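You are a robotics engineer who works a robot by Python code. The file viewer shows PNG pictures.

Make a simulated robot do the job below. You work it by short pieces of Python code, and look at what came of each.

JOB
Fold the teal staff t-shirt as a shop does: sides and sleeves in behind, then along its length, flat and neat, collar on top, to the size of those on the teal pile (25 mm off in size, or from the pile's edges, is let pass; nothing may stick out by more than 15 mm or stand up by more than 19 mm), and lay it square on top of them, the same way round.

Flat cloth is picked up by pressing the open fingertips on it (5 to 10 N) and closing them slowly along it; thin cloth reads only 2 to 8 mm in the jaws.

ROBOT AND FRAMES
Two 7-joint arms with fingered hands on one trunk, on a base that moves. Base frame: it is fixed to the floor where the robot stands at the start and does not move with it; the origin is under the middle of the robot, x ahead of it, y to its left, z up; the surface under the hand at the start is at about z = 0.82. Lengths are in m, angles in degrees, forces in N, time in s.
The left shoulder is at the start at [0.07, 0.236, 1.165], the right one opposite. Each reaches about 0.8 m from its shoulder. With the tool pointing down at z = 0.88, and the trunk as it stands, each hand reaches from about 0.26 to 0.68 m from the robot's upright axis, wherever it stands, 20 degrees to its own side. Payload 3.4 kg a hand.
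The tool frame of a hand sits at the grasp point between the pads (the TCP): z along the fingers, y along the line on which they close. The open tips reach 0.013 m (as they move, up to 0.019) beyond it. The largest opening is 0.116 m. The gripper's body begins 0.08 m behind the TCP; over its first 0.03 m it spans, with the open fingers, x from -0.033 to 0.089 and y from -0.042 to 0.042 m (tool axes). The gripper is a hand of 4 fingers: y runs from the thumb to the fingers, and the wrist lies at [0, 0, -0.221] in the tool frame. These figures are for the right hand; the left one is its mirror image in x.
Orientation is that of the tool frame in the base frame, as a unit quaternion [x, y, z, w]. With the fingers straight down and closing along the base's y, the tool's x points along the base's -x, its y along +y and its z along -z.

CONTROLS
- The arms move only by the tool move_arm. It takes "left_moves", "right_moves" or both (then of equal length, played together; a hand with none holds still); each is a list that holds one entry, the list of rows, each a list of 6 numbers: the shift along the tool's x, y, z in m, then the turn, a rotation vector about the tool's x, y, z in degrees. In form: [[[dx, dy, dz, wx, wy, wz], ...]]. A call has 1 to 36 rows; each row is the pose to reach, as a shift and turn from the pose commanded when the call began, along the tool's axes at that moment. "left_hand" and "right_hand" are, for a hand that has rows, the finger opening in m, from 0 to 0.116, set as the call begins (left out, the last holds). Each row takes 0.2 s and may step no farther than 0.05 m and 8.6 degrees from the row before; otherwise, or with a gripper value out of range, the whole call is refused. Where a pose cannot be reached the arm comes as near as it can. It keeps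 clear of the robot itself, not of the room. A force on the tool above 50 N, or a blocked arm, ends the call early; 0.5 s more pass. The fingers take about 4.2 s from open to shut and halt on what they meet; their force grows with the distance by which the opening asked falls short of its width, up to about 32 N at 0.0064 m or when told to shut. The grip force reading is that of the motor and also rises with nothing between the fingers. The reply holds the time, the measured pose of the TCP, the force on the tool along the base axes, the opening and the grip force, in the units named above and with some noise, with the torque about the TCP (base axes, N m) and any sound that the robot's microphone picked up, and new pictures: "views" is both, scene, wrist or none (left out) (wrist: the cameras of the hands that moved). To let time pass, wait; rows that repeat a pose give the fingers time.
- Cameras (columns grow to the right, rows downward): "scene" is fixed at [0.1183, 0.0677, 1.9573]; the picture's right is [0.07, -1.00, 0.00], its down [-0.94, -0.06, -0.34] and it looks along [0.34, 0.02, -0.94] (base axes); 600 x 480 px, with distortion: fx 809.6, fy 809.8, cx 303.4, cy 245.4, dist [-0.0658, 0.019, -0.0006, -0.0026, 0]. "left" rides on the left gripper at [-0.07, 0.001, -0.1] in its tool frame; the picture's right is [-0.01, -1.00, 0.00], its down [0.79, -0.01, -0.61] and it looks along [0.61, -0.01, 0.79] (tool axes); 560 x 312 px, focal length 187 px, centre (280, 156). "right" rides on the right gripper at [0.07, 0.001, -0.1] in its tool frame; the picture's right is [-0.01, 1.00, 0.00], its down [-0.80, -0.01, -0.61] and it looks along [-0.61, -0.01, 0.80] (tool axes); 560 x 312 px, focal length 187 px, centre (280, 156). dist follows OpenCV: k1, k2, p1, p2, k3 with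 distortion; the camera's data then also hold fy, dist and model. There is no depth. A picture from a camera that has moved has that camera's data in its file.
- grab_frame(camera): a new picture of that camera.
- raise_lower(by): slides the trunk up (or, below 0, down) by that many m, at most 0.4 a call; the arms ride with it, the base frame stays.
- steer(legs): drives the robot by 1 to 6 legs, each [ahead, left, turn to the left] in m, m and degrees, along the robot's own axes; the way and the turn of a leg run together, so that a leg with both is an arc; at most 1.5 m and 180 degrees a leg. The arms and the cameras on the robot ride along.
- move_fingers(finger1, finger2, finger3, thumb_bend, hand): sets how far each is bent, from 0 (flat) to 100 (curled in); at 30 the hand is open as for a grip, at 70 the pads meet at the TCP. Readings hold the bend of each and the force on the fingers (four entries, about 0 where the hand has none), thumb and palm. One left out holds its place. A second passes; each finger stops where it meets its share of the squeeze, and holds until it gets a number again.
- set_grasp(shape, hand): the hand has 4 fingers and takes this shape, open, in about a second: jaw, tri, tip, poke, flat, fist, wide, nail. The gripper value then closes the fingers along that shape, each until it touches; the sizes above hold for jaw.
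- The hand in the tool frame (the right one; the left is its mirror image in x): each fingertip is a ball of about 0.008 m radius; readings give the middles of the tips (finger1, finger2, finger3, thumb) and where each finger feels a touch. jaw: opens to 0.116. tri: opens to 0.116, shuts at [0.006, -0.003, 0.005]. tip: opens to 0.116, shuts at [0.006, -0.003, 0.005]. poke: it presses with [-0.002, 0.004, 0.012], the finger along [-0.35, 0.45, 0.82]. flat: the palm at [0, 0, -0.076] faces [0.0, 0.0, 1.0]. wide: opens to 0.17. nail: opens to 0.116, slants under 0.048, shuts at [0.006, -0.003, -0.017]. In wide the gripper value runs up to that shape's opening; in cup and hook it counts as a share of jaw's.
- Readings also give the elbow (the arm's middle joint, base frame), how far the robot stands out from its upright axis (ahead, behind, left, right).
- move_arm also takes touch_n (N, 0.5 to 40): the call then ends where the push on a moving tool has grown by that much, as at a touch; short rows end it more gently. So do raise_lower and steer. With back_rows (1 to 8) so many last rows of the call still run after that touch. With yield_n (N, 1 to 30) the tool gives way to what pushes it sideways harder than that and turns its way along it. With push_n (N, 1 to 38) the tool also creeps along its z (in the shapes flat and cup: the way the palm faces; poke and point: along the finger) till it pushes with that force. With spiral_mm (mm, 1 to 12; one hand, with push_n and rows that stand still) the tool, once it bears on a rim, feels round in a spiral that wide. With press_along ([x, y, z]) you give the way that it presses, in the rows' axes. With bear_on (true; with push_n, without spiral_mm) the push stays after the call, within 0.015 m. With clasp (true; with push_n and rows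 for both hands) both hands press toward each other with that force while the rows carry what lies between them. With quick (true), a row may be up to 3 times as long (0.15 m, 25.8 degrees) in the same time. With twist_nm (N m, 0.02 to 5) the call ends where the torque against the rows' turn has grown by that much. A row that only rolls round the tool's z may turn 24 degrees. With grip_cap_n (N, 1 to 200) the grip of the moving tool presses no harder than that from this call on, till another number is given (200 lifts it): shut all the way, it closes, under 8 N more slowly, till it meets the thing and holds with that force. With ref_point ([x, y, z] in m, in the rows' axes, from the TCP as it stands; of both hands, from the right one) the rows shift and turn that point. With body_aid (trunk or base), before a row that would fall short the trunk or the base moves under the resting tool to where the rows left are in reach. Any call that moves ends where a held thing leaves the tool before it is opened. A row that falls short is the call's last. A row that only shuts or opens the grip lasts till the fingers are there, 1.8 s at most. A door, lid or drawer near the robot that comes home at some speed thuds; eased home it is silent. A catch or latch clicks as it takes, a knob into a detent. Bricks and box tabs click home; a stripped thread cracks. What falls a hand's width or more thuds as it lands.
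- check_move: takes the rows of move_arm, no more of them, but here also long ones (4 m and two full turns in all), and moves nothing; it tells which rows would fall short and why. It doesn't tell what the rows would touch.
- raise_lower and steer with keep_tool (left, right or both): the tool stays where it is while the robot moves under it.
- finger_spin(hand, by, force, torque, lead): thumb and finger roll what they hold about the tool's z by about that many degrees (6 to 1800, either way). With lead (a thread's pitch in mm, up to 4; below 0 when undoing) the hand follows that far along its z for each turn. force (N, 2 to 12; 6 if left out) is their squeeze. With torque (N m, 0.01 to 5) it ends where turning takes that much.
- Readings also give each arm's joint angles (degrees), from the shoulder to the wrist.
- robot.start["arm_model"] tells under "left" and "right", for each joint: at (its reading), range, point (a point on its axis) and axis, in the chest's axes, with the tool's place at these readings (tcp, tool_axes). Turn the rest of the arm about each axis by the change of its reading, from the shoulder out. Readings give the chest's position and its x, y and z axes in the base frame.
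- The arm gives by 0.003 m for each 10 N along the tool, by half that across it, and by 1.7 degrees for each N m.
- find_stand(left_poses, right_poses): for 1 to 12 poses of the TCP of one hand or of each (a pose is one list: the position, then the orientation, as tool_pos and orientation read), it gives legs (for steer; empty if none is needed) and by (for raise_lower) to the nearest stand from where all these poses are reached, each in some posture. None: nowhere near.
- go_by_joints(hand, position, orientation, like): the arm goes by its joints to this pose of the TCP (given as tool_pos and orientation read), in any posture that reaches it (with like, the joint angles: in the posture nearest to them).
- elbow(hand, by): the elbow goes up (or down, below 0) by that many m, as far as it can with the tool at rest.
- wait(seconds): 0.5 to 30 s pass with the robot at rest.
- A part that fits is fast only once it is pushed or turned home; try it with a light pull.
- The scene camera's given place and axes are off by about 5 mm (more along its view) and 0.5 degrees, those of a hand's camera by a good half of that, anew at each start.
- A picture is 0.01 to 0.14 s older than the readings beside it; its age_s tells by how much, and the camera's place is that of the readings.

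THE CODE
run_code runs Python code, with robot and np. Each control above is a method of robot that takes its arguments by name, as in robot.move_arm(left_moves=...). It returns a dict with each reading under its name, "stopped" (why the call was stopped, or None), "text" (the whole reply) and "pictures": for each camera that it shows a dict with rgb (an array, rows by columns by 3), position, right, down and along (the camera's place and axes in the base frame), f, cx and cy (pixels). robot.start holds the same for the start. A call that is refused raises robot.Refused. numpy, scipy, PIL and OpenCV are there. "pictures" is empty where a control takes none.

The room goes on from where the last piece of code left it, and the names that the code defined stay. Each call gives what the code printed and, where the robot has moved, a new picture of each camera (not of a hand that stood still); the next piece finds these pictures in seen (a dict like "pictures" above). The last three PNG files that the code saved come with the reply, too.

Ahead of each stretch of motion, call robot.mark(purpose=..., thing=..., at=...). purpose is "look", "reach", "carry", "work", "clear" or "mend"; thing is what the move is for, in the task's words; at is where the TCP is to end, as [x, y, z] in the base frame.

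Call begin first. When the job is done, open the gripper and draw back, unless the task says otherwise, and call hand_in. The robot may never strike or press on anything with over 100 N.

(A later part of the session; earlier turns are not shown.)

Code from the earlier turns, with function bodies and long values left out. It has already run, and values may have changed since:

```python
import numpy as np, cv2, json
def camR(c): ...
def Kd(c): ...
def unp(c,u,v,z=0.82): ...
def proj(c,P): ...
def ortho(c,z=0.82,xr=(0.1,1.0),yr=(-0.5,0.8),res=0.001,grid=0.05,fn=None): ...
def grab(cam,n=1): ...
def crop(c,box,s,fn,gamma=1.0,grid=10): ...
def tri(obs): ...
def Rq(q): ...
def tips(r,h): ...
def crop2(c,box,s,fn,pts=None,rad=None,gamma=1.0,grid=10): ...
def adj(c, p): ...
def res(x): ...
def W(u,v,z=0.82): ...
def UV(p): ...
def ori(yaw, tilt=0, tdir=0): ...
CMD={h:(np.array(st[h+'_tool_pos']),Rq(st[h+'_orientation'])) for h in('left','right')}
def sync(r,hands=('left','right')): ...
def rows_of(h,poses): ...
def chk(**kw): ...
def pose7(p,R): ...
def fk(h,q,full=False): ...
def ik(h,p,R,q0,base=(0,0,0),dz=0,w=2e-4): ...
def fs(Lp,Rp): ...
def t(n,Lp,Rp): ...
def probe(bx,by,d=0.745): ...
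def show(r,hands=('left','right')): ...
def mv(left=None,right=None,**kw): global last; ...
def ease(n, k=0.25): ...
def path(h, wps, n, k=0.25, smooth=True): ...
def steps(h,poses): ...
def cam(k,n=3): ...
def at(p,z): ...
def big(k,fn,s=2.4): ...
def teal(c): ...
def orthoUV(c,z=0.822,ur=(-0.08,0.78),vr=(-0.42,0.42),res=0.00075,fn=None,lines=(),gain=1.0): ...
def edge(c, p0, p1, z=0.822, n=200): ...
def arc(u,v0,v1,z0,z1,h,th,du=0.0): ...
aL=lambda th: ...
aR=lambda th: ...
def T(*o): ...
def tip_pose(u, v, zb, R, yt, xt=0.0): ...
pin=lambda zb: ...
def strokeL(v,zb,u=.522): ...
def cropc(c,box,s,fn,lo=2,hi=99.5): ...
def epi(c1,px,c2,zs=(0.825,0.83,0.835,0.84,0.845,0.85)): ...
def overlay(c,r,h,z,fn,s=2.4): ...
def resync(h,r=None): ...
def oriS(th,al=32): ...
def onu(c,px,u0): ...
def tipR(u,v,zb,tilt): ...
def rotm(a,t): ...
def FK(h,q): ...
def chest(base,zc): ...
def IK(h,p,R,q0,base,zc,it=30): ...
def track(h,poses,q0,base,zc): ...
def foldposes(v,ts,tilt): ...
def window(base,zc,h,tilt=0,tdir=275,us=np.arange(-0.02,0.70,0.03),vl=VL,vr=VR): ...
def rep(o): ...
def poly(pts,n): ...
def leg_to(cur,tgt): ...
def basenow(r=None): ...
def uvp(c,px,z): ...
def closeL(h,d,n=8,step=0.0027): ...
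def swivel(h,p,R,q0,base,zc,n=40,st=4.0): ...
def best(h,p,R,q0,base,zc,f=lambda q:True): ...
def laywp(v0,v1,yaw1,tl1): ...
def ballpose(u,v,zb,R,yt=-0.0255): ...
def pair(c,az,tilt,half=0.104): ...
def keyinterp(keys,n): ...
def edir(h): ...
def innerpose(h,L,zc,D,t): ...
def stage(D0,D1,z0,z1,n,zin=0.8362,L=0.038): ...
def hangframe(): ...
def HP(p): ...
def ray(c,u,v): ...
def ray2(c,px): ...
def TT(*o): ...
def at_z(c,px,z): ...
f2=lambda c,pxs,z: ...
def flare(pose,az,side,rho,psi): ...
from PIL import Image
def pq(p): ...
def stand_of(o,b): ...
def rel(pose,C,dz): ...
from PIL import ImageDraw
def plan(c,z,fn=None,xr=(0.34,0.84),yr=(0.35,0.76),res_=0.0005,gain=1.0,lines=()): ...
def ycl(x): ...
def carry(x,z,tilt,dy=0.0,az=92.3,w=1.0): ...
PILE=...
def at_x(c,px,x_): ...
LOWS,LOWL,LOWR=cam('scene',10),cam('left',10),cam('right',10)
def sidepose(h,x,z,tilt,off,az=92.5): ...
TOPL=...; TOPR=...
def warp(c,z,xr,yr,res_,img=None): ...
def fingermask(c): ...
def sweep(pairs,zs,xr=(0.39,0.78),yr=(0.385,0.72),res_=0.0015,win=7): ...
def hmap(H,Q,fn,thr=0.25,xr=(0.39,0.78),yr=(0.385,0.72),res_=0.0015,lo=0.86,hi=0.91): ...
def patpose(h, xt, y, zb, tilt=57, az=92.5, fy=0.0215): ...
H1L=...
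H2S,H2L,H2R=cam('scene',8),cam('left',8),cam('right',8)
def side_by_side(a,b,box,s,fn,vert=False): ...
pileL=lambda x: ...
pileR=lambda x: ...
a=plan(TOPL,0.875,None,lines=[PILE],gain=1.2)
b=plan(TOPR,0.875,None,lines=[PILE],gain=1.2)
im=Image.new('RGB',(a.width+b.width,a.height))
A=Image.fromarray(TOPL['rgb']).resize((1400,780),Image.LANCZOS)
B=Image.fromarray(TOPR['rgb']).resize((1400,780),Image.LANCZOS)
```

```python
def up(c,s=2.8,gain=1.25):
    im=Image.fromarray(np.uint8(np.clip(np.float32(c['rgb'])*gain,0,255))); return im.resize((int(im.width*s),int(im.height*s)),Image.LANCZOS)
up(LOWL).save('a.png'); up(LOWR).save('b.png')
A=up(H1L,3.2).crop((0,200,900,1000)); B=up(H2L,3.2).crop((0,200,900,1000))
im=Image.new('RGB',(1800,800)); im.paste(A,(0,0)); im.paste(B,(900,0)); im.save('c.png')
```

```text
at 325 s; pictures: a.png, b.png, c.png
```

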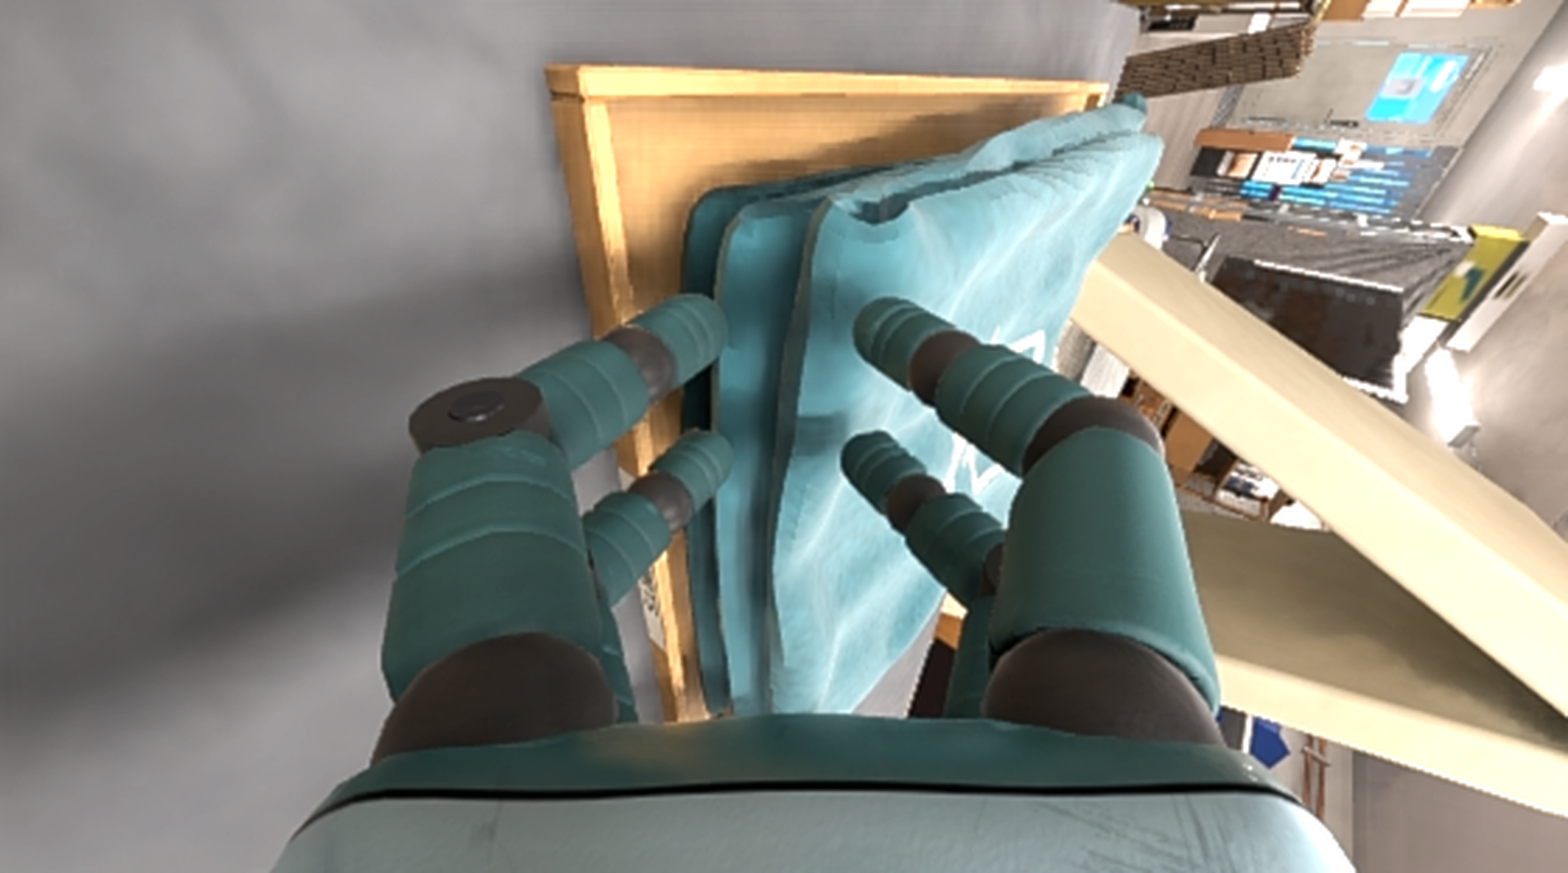

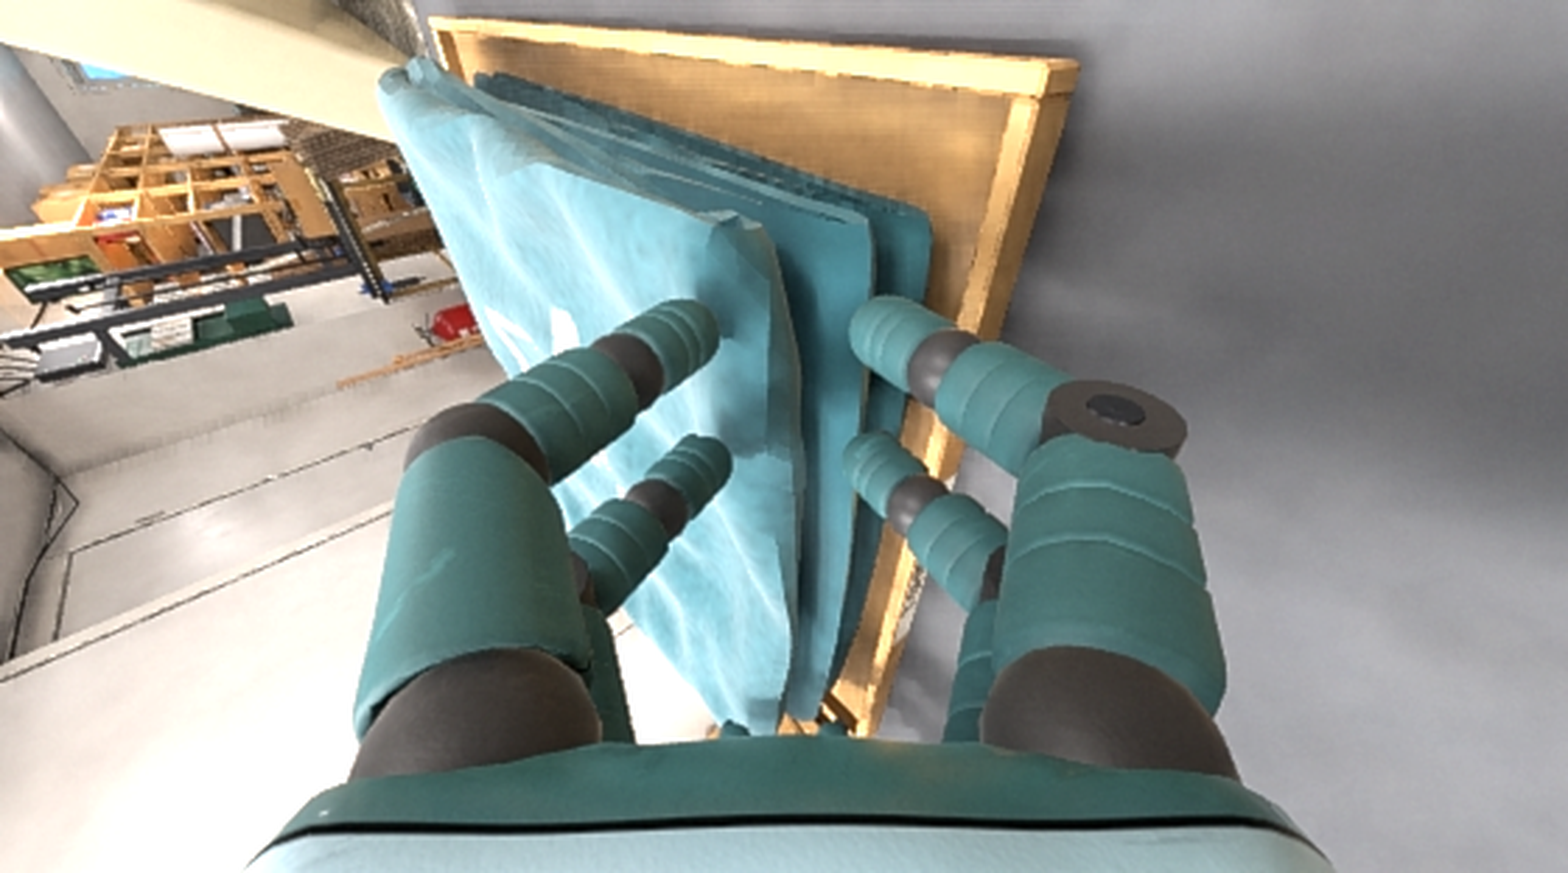

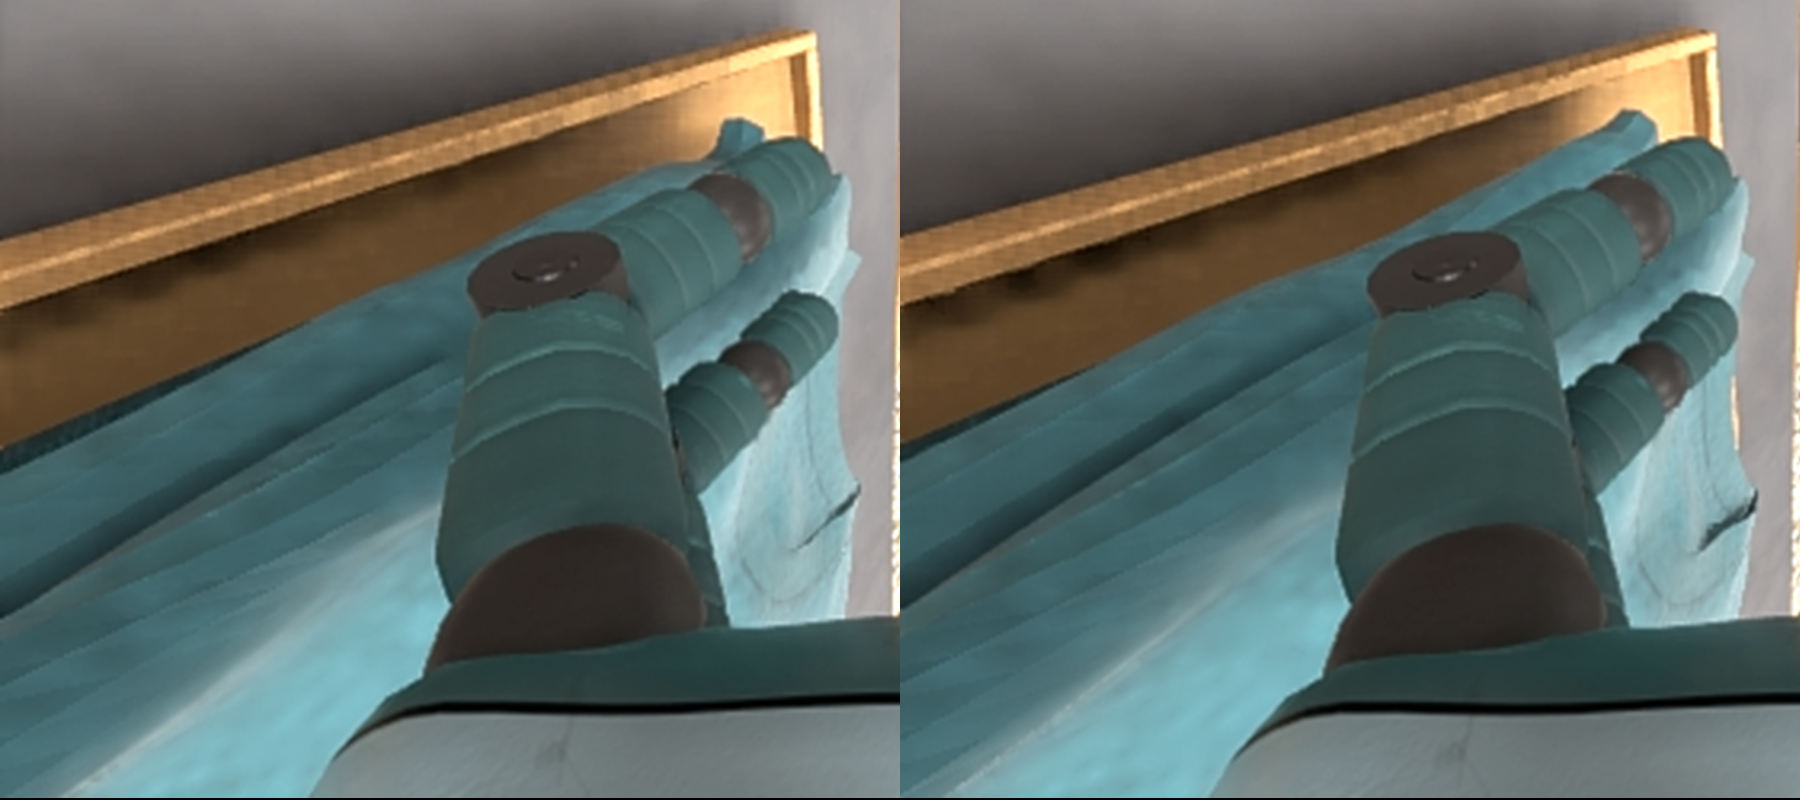

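```python
PL=path('left',[patpose('left',0.688,0.716,0.908,az=90),patpose('left',0.700,0.727,0.872,az=88)],7)
PR=path('right',[patpose('right',0.695,0.392,0.908,az=93),patpose('right',0.705,0.381,0.872,az=94)],7)
c=chk(left=PL,right=PR)
if 'every row is in reach' in c['text']:
    robot.mark(purpose='reach',thing='side edges of the folded teal t-shirt',at=[float(v) for v in PL[-1][0]])
    r=mv(PL,PR); show(r)
    for h in ('left','right'): print(h,np.round(tips(r,h),4))
    T0S=cam('scene'); T0L=cam('left'); T0R=cam('right')
    up(T0L).save('a.png'); up(T0R).save('b.png')
    print(T0L['position'],T0R['position'])
```

```text
every row is in reach
left fingertips at the last pose, as now bent (base frame): [[0.7, 0.765, 0.879], [0.698, 0.727, 0.878], [0.722, 0.726, 0.915], [0.724, 0.763, 0.915]]
right fingertips at the last pose, as now bent (base frame): [[0.705, 0.343, 0.878], [0.704, 0.381, 0.878], [0.728, 0.382, 0.915], [0.73, 0.345, 0.915]]
t 327.8 stopped: None base [-0.0762, 0.53, 2.3] chest [-0.0718, 0.5306, 1.132]
  left [0.7074 0.746  0.8993] uv [1.075 0.215] dcmd mm [-0.8  0.3 -1.5] deg [-0.  0. -0.] F [-1.6, -1.9, 4.2] gap 0.0267 grip 0.1 ff [0.0, 0.0, 0.0, 0.0, 0.1, 0.0] q [78.9, 23.2, -91.3, 51.5, -136.4, 31.6, 51.3]
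  right [0.7122 0.3623 0.8988] uv [0.692 0.187] dcmd mm [-1.6 -0.3 -2. ] deg [ 0.4  0.3 -0.2] F [-0.7, 2.9, 1.0] gap 0.0273 grip 0.1 ff [0.0, 0.1, 0.0, 0.0, 0.1, 0.1] q [80.9, 26.6, -95.4, 57.0, -139.1, 33.8, 59.6]
left [[0.7004 0.7652 0.8788]
 [0.6986 0.7278 0.8786]
 [0.7221 0.7272 0.9157]
 [0.7241 0.7632 0.9154]]
right [[0.705  0.3428 0.8777]
 [0.7031 0.381  0.8775]
 [0.7274 0.3827 0.9146]
 [0.7303 0.3452 0.9148]]
[0.62737045 0.81858614 0.95454715] [0.63437188 0.28657737 0.95095137]
at 328 s; pictures: scene, right, left, a.png, b.png
```

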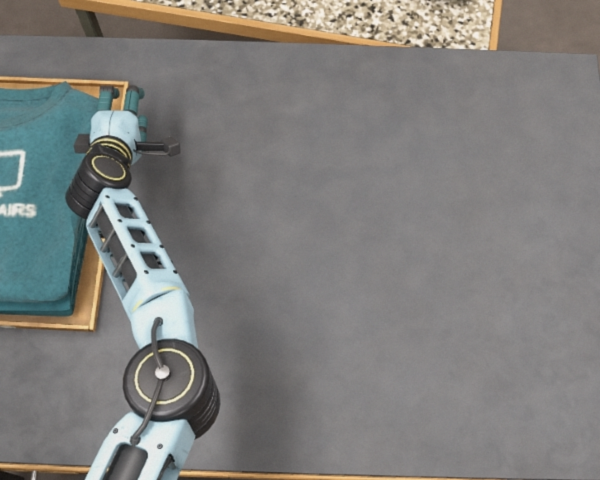

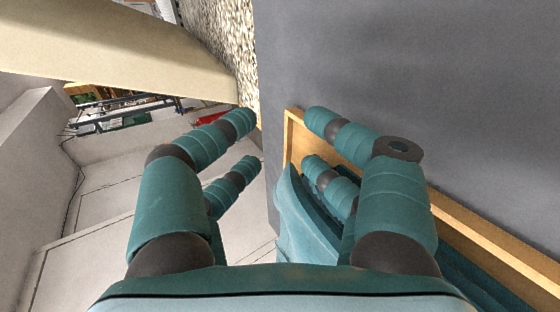

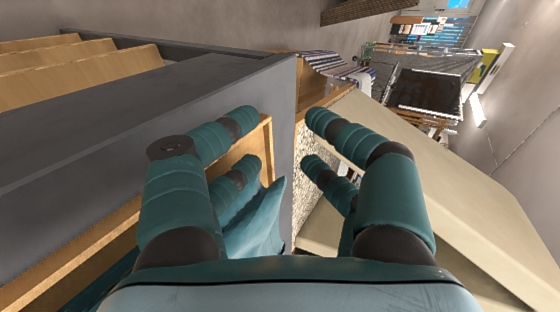

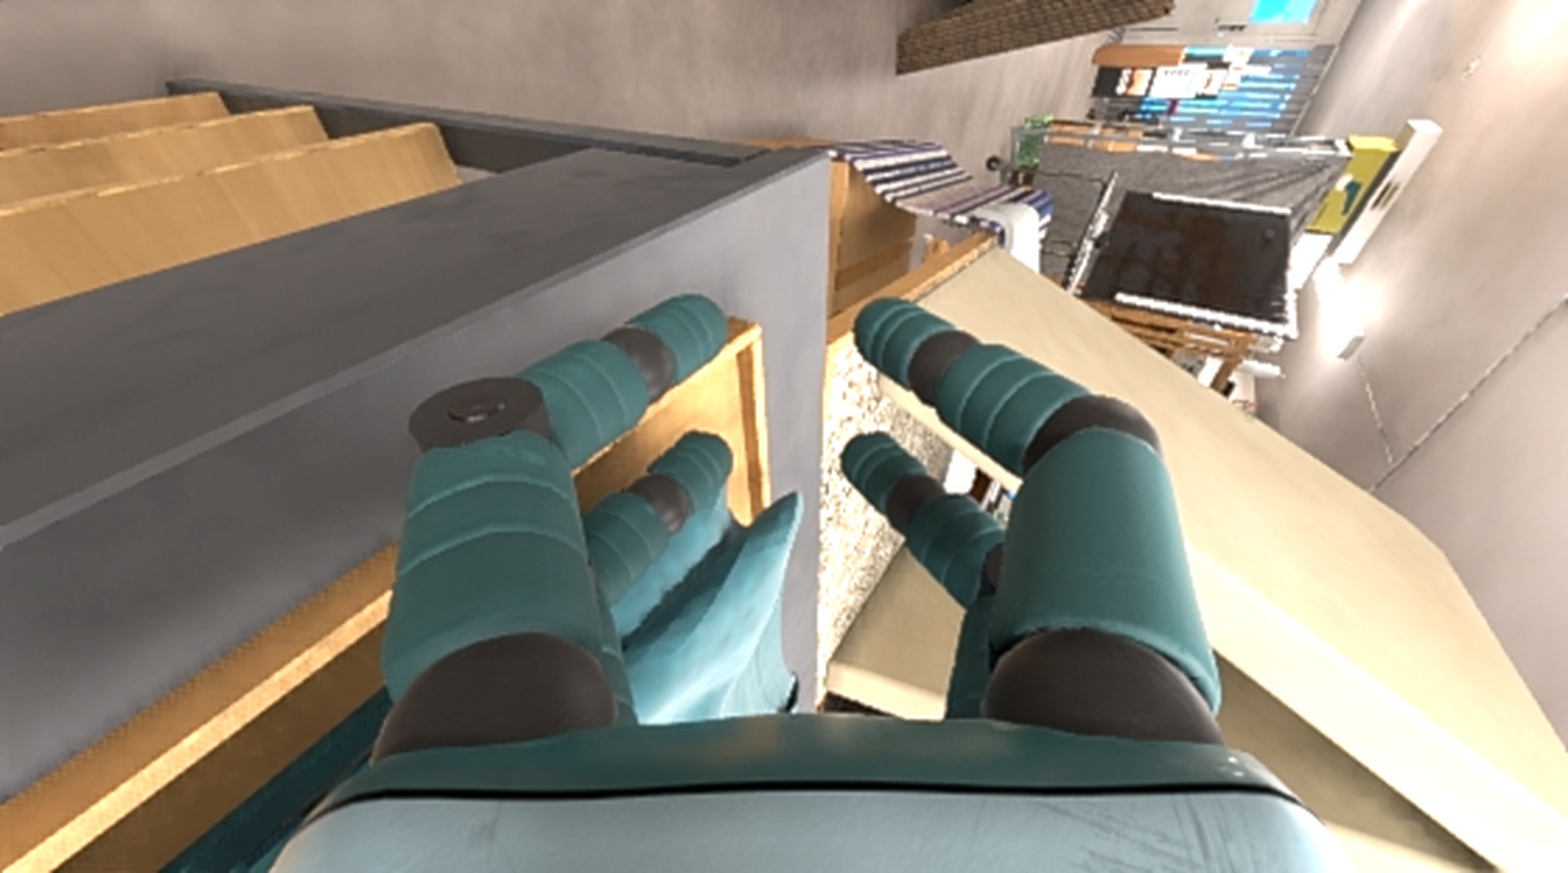

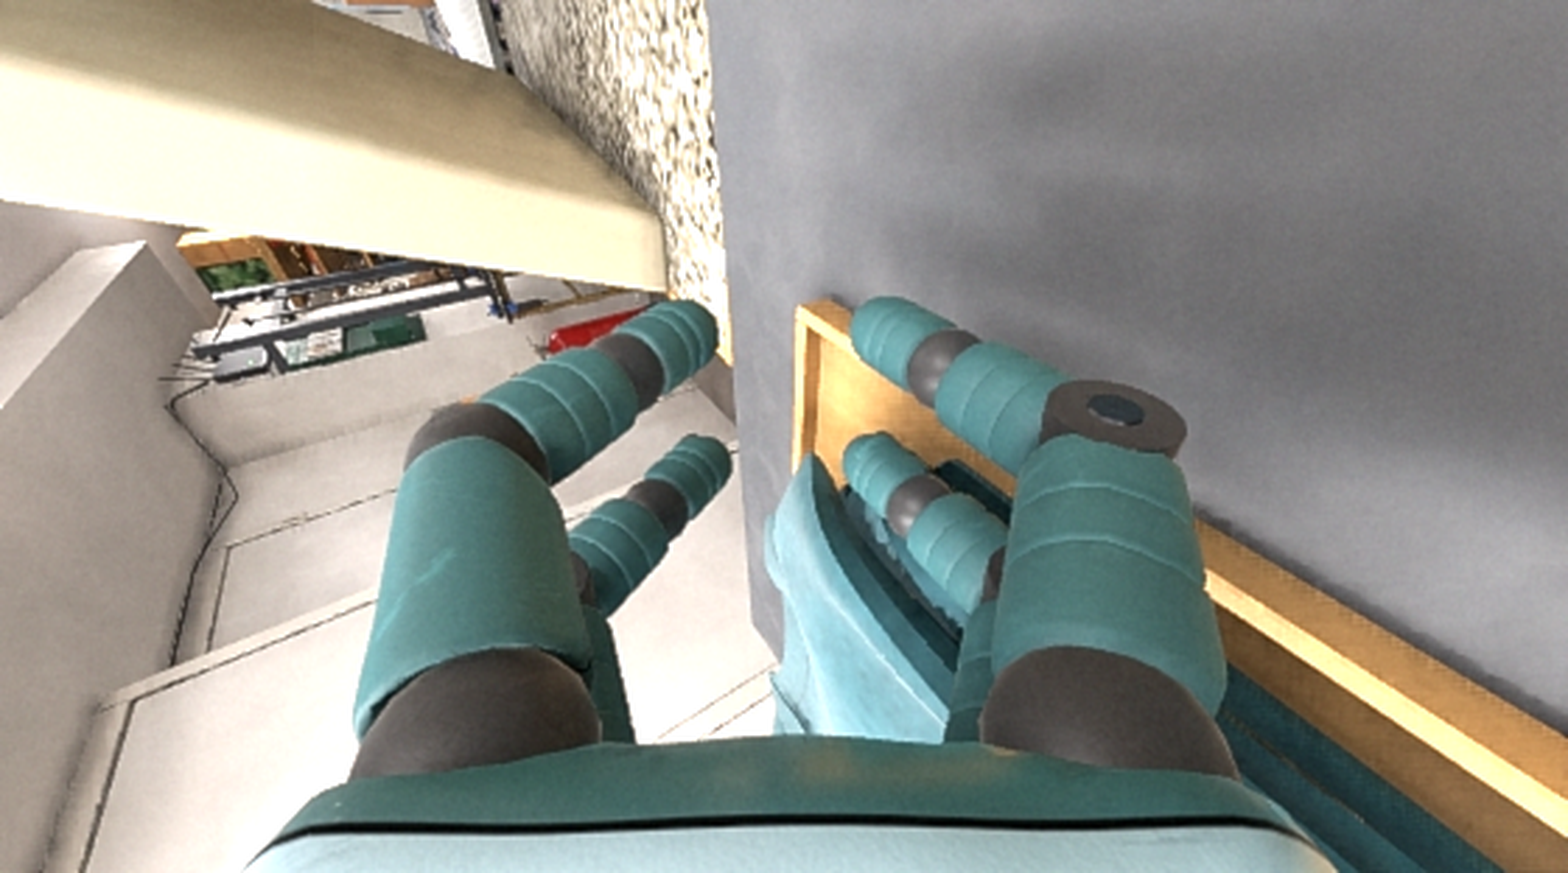

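```python
def overlay(c,box,s,fn,pts=(),lines=(),gain=1.5):
    x0,y0,x1,y1=box
    im=Image.fromarray(np.uint8(np.clip(np.float32(c['rgb'][y0:y1,x0:x1])*gain,0,255))).resize((int((x1-x0)*s),int((y1-y0)*s)),Image.BICUBIC); d=ImageDraw.Draw(im,'RGBA')
    f=lambda q:((q[0]-x0+0.5)*s,(q[1]-y0+0.5)*s)
    for u in range((x0+9)//10*10,x1,10): d.line([(f((u,0))[0],0),(f((u,0))[0],8)],fill='yellow'); d.text((f((u,0))[0]+2,8),str(u),fill='yellow')
    for v in range((y0+9)//10*10,y1,10): d.line([(0,f((0,v))[1]),(8,f((0,v))[1])],fill='yellow'); d.text((10,f((0,v))[1]-5),str(v),fill='yellow')
    for P_,col in lines:
        q=np.array(proj(c,np.array(P_,float))); d.line([f(a) for a in q],fill=col)
    for P_,col in pts:
        q=f(np.array(proj(c,np.array([P_],float)))[0]); d.ellipse([q[0]-3,q[1]-3,q[0]+3,q[1]+3],outline=col)
    if fn: im.save(fn)
    return im
xs=np.linspace(0.6,0.72,13)
LL=[([(x,pileL(x),0.863) for x in xs],(255,0,0,160))]
LR=[([(x,pileR(x),0.863) for x in xs],(255,0,0,160))]
overlay(T0L,(200,140,320,265),8,'a.png',lines=LL); overlay(T0R,(260,140,380,270),8,'b.png',lines=LR)
A=overlay(H2L,(170,80,290,205),7,None,lines=LL); B=overlay(H2R,(280,80,400,205),7,None,lines=LR)
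im=Image.new('RGB',(A.width*2,A.height)); im.paste(A,(0,0)); im.paste(B,(A.width,0)); im.save('c.png')
```

```text
at 328 s; pictures: a.png, b.png, c.png
```

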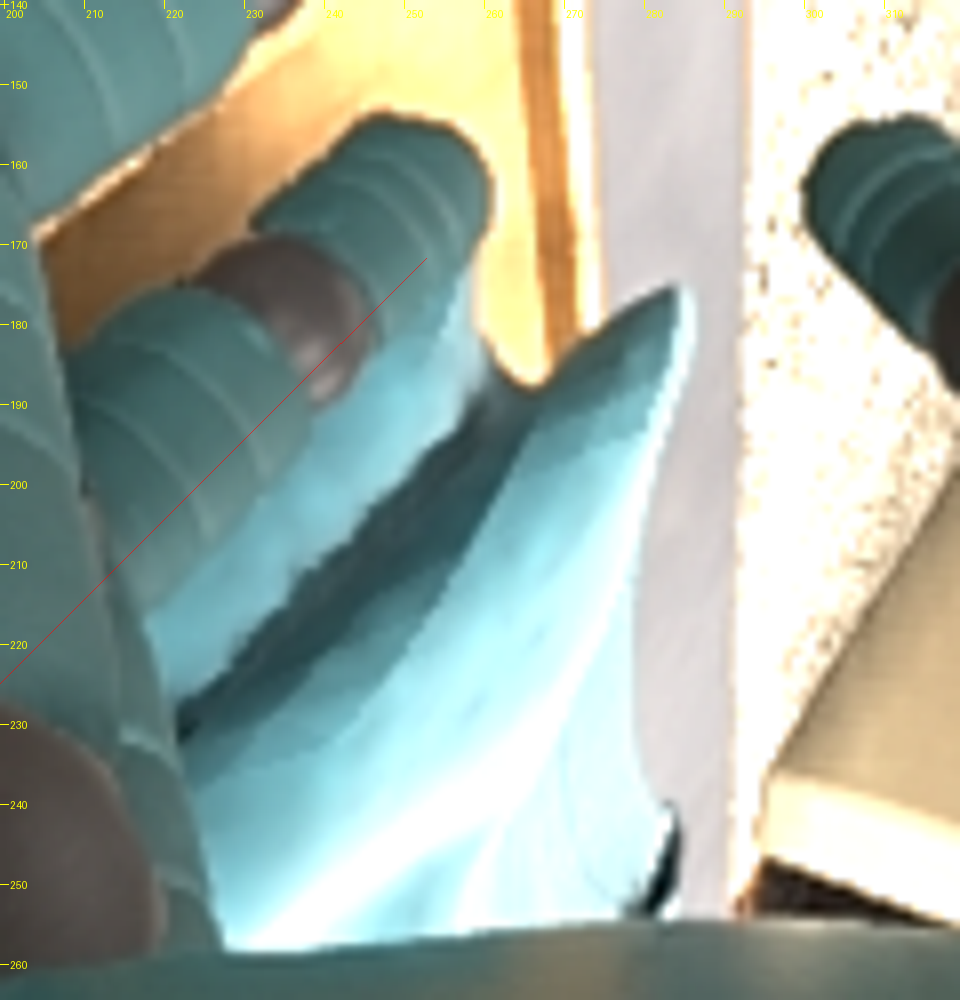

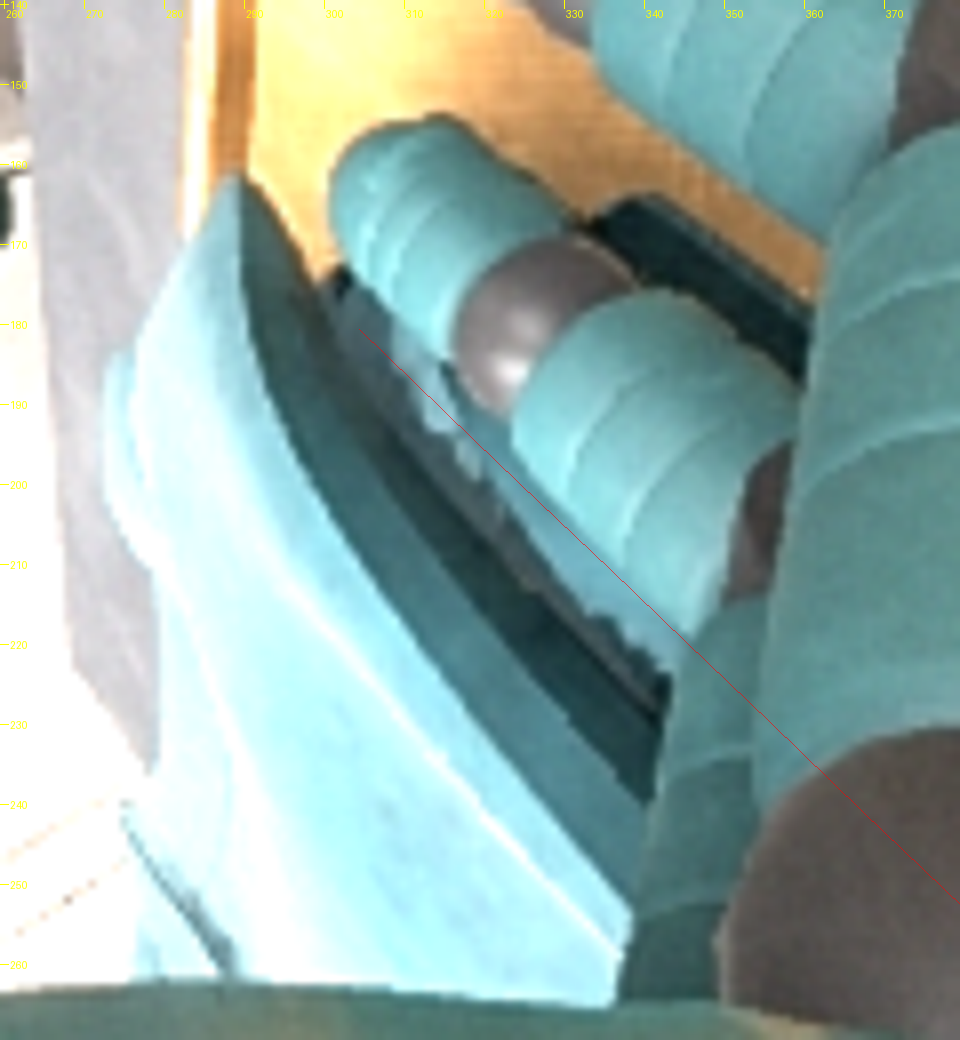

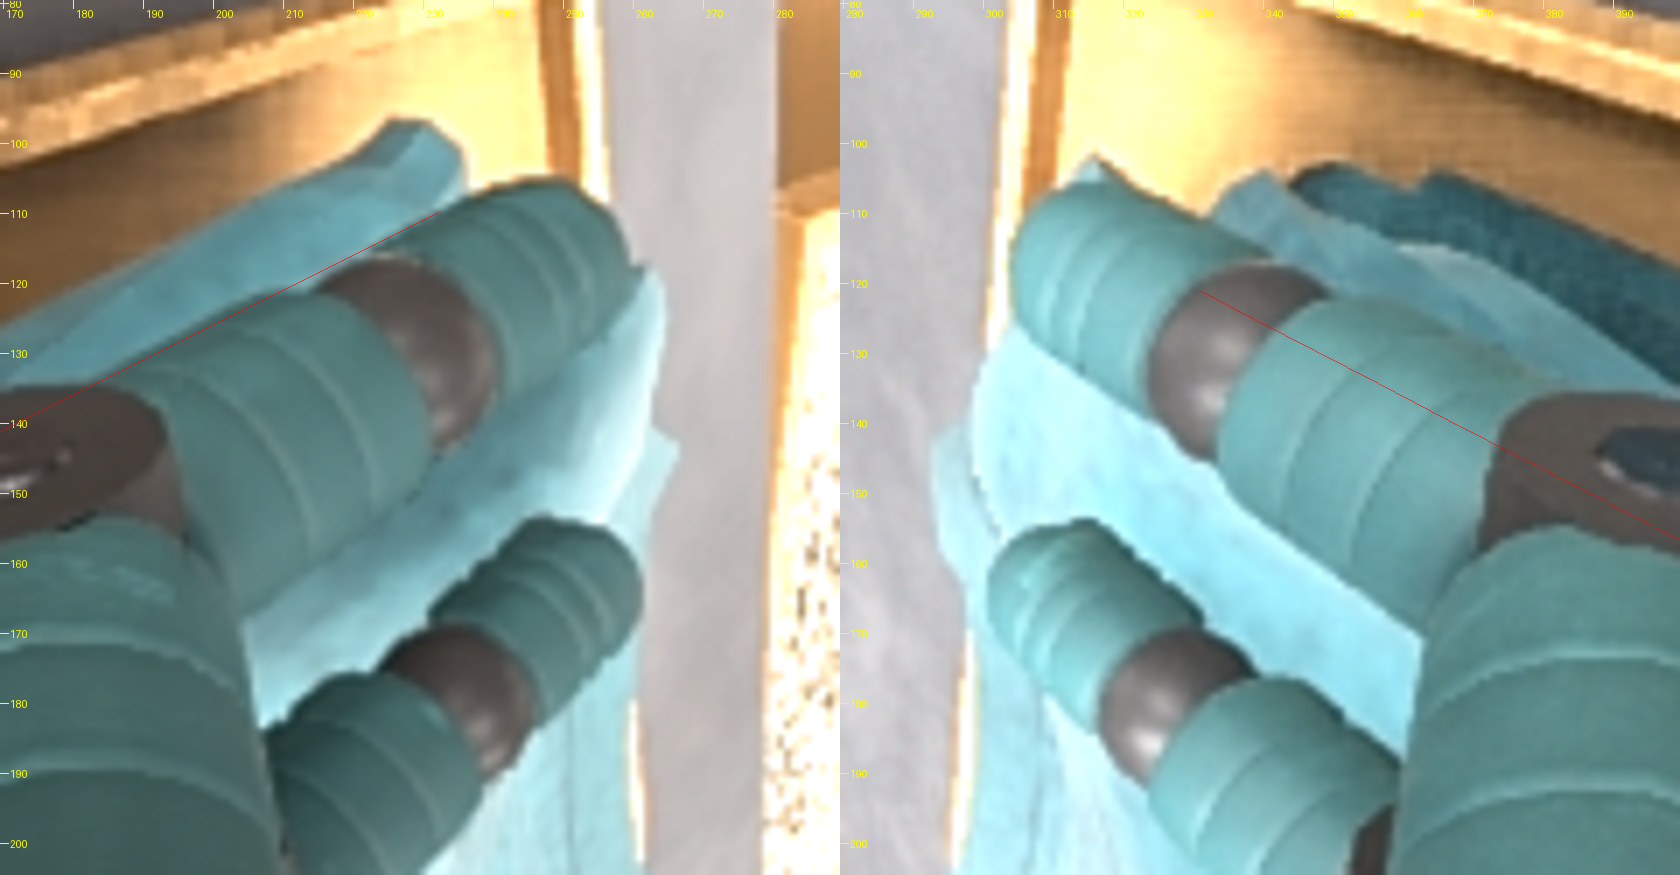

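```python
print('L shoulder',TT((T0L,(284,175)),(H2L,(262,117.5))))
print('R shoulder',TT((T0R,(288.5,161)),(H2R,(315.5,101.5))))
print('R hem corner',TT((T0R,(302,173)),(H2R,(339.5,104))))
def yz(c,px,ys):
    a,d=ray2(c,px); return [np.round(a+d*(y-a[1])/d[1],3).tolist() for y in ys]
for n,px in (('L hem light/dark',(243,205)),('L top lower edge',(250,205)),('L top tip',(254,212)),('L top ridge',(258,238)),('L hem l/d 2',(226,225)),('L top low 2',(226,230)),('L top tip 2',(234,235)),('L ridge2',(240,250))):
    print(n,yz(T0L,px,(0.70,0.69,0.68,0.67)))
for n,px in (('R hem l/d',(326,208)),('R groove',(320,206)),('R top lower',(315,210)),('R top tip',(306,214)),('R ridge',(303,222)),('R groove2',(338,226)),('R top low2',(335,234)),('R top tip2',(328,241)),('R ridge2',(325,246))):
    print(n,yz(T0R,px,(0.40,0.41,0.42,0.43)))
```

```text
L shoulder (array([0.73967294, 0.68725141, 0.88506201]), np.float64(0.00027257677481863646))
R shoulder (array([0.73769208, 0.40508949, 0.86977715]), np.float64(0.0001664524315684677))
R hem corner (array([0.70811659, 0.39407757, 0.87548118]), np.float64(0.0027695540723004833))
L hem light/dark [[0.685, 0.7, 0.883], [0.69, 0.69, 0.877], [0.695, 0.68, 0.871], [0.699, 0.67, 0.865]]
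L top lower edge [[0.688, 0.7, 0.887], [0.693, 0.69, 0.882], [0.698, 0.68, 0.876], [0.703, 0.67, 0.87]]
L top tip [[0.685, 0.7, 0.894], [0.689, 0.69, 0.889], [0.694, 0.68, 0.883], [0.699, 0.67, 0.878]]
L top ridge [[0.671, 0.7, 0.908], [0.674, 0.69, 0.905], [0.678, 0.68, 0.901], [0.681, 0.67, 0.897]]
L hem l/d 2 [[0.666, 0.7, 0.884], [0.669, 0.69, 0.878], [0.672, 0.68, 0.872], [0.676, 0.67, 0.866]]
L top low 2 [[0.663, 0.7, 0.887], [0.666, 0.69, 0.881], [0.669, 0.68, 0.875], [0.672, 0.67, 0.87]]
L top tip 2 [[0.664, 0.7, 0.894], [0.667, 0.69, 0.889], [0.67, 0.68, 0.883], [0.673, 0.67, 0.878]]
L ridge2 [[0.658, 0.7, 0.904], [0.661, 0.69, 0.899], [0.664, 0.68, 0.895], [0.666, 0.67, 0.891]]
R hem l/d [[0.679, 0.4, 0.88], [0.683, 0.41, 0.873], [0.687, 0.42, 0.867], [0.691, 0.43, 0.861]]
R groove [[0.682, 0.4, 0.882], [0.687, 0.41, 0.876], [0.691, 0.42, 0.87], [0.695, 0.43, 0.864]]
R top lower [[0.682, 0.4, 0.887], [0.686, 0.41, 0.882], [0.69, 0.42, 0.876], [0.694, 0.43, 0.87]]
R top tip [[0.683, 0.4, 0.895], [0.687, 0.41, 0.89], [0.691, 0.42, 0.885], [0.696, 0.43, 0.88]]
R ridge [[0.679, 0.4, 0.9], [0.683, 0.41, 0.896], [0.687, 0.42, 0.891], [0.691, 0.43, 0.887]]
R groove2 [[0.665, 0.4, 0.883], [0.667, 0.41, 0.877], [0.67, 0.42, 0.87], [0.673, 0.43, 0.864]]
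R top low2 [[0.662, 0.4, 0.888], [0.664, 0.41, 0.883], [0.667, 0.42, 0.877], [0.669, 0.43, 0.872]]
R top tip2 [[0.661, 0.4, 0.895], [0.663, 0.41, 0.89], [0.666, 0.42, 0.885], [0.668, 0.43, 0.88]]
R ridge2 [[0.66, 0.4, 0.899], [0.662, 0.41, 0.894], [0.664, 0.42, 0.89], [0.667, 0.43, 0.885]]
at 328 s; pictures: none, as the robot has not moved
```

```python
PL=path('left',[patpose('left',0.700,0.697,0.8710,az=88)],8)
PR=path('right',[patpose('right',0.705,0.406,0.8715,az=94)],8)
c=chk(left=PL,right=PR)
if 'every row is in reach' in c['text']:
    robot.mark(purpose='work',thing='side edges of the folded teal t-shirt (tuck in)',at=[float(v) for v in PL[-1][0]])
    r=mv(PL,PR,touch_n=6); show(r)
    for h in ('left','right'): print(h,np.round(tips(r,h),4))
    T1S=cam('scene'); T1L=cam('left'); T1R=cam('right')
    up(T1L).save('a.png'); up(T1R).save('b.png')
    A=overlay(T1L,(200,120,320,265),7,None,lines=LL,gain=1.3); B=overlay(T1R,(260,120,380,265),7,None,lines=LR,gain=1.2)
    im=Image.new('RGB',(A.width*2,A.height)); im.paste(A,(0,0)); im.paste(B,(A.width,0)); im.save('c.png')
```

```text
every row is in reach
left fingertips at the last pose, as now bent (base frame): [[0.7, 0.735, 0.878], [0.698, 0.697, 0.878], [0.722, 0.696, 0.914], [0.724, 0.733, 0.914]]
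right fingertips at the last pose, as now bent (base frame): [[0.705, 0.368, 0.878], [0.704, 0.406, 0.878], [0.728, 0.407, 0.914], [0.73, 0.37, 0.914]]
t 329.8 stopped: None base [-0.0762, 0.53, 2.3] chest [-0.0718, 0.5306, 1.132]
  left [0.7071 0.7155 0.8987] uv [1.044 0.212] dcmd mm [-1.1 -0.2 -1.1] deg [-0.  0. -0.] F [-1.9, -1.7, 3.8] gap 0.0267 grip 0.0 ff [0.0, 0.1, 0.0, 0.0, 0.0, 0.1] q [78.7, 19.5, -90.8, 50.6, -139.5, 33.8, 54.6]
  right [0.7123 0.3867 0.8991] uv [0.716 0.189] dcmd mm [-1.5 -0.9 -1.2] deg [ 0.2  0.3 -0.2] F [-0.9, 2.2, 0.9] gap 0.027 grip 0.0 ff [0.1, 0.0, 0.0, 0.0, 0.1, 0.1] q [80.7, 23.2, -94.9, 55.5, -140.6, 35.5, 61.1]
left [[0.7001 0.7347 0.8782]
 [0.6983 0.6973 0.878 ]
 [0.7218 0.6967 0.9151]
 [0.7238 0.7327 0.9148]]
right [[0.7051 0.3671 0.878 ]
 [0.7037 0.4052 0.8787]
 [0.7275 0.4072 0.9148]
 [0.7304 0.3697 0.9152]]
at 330 s; pictures: scene, right, left, a.png, b.png, c.png
```

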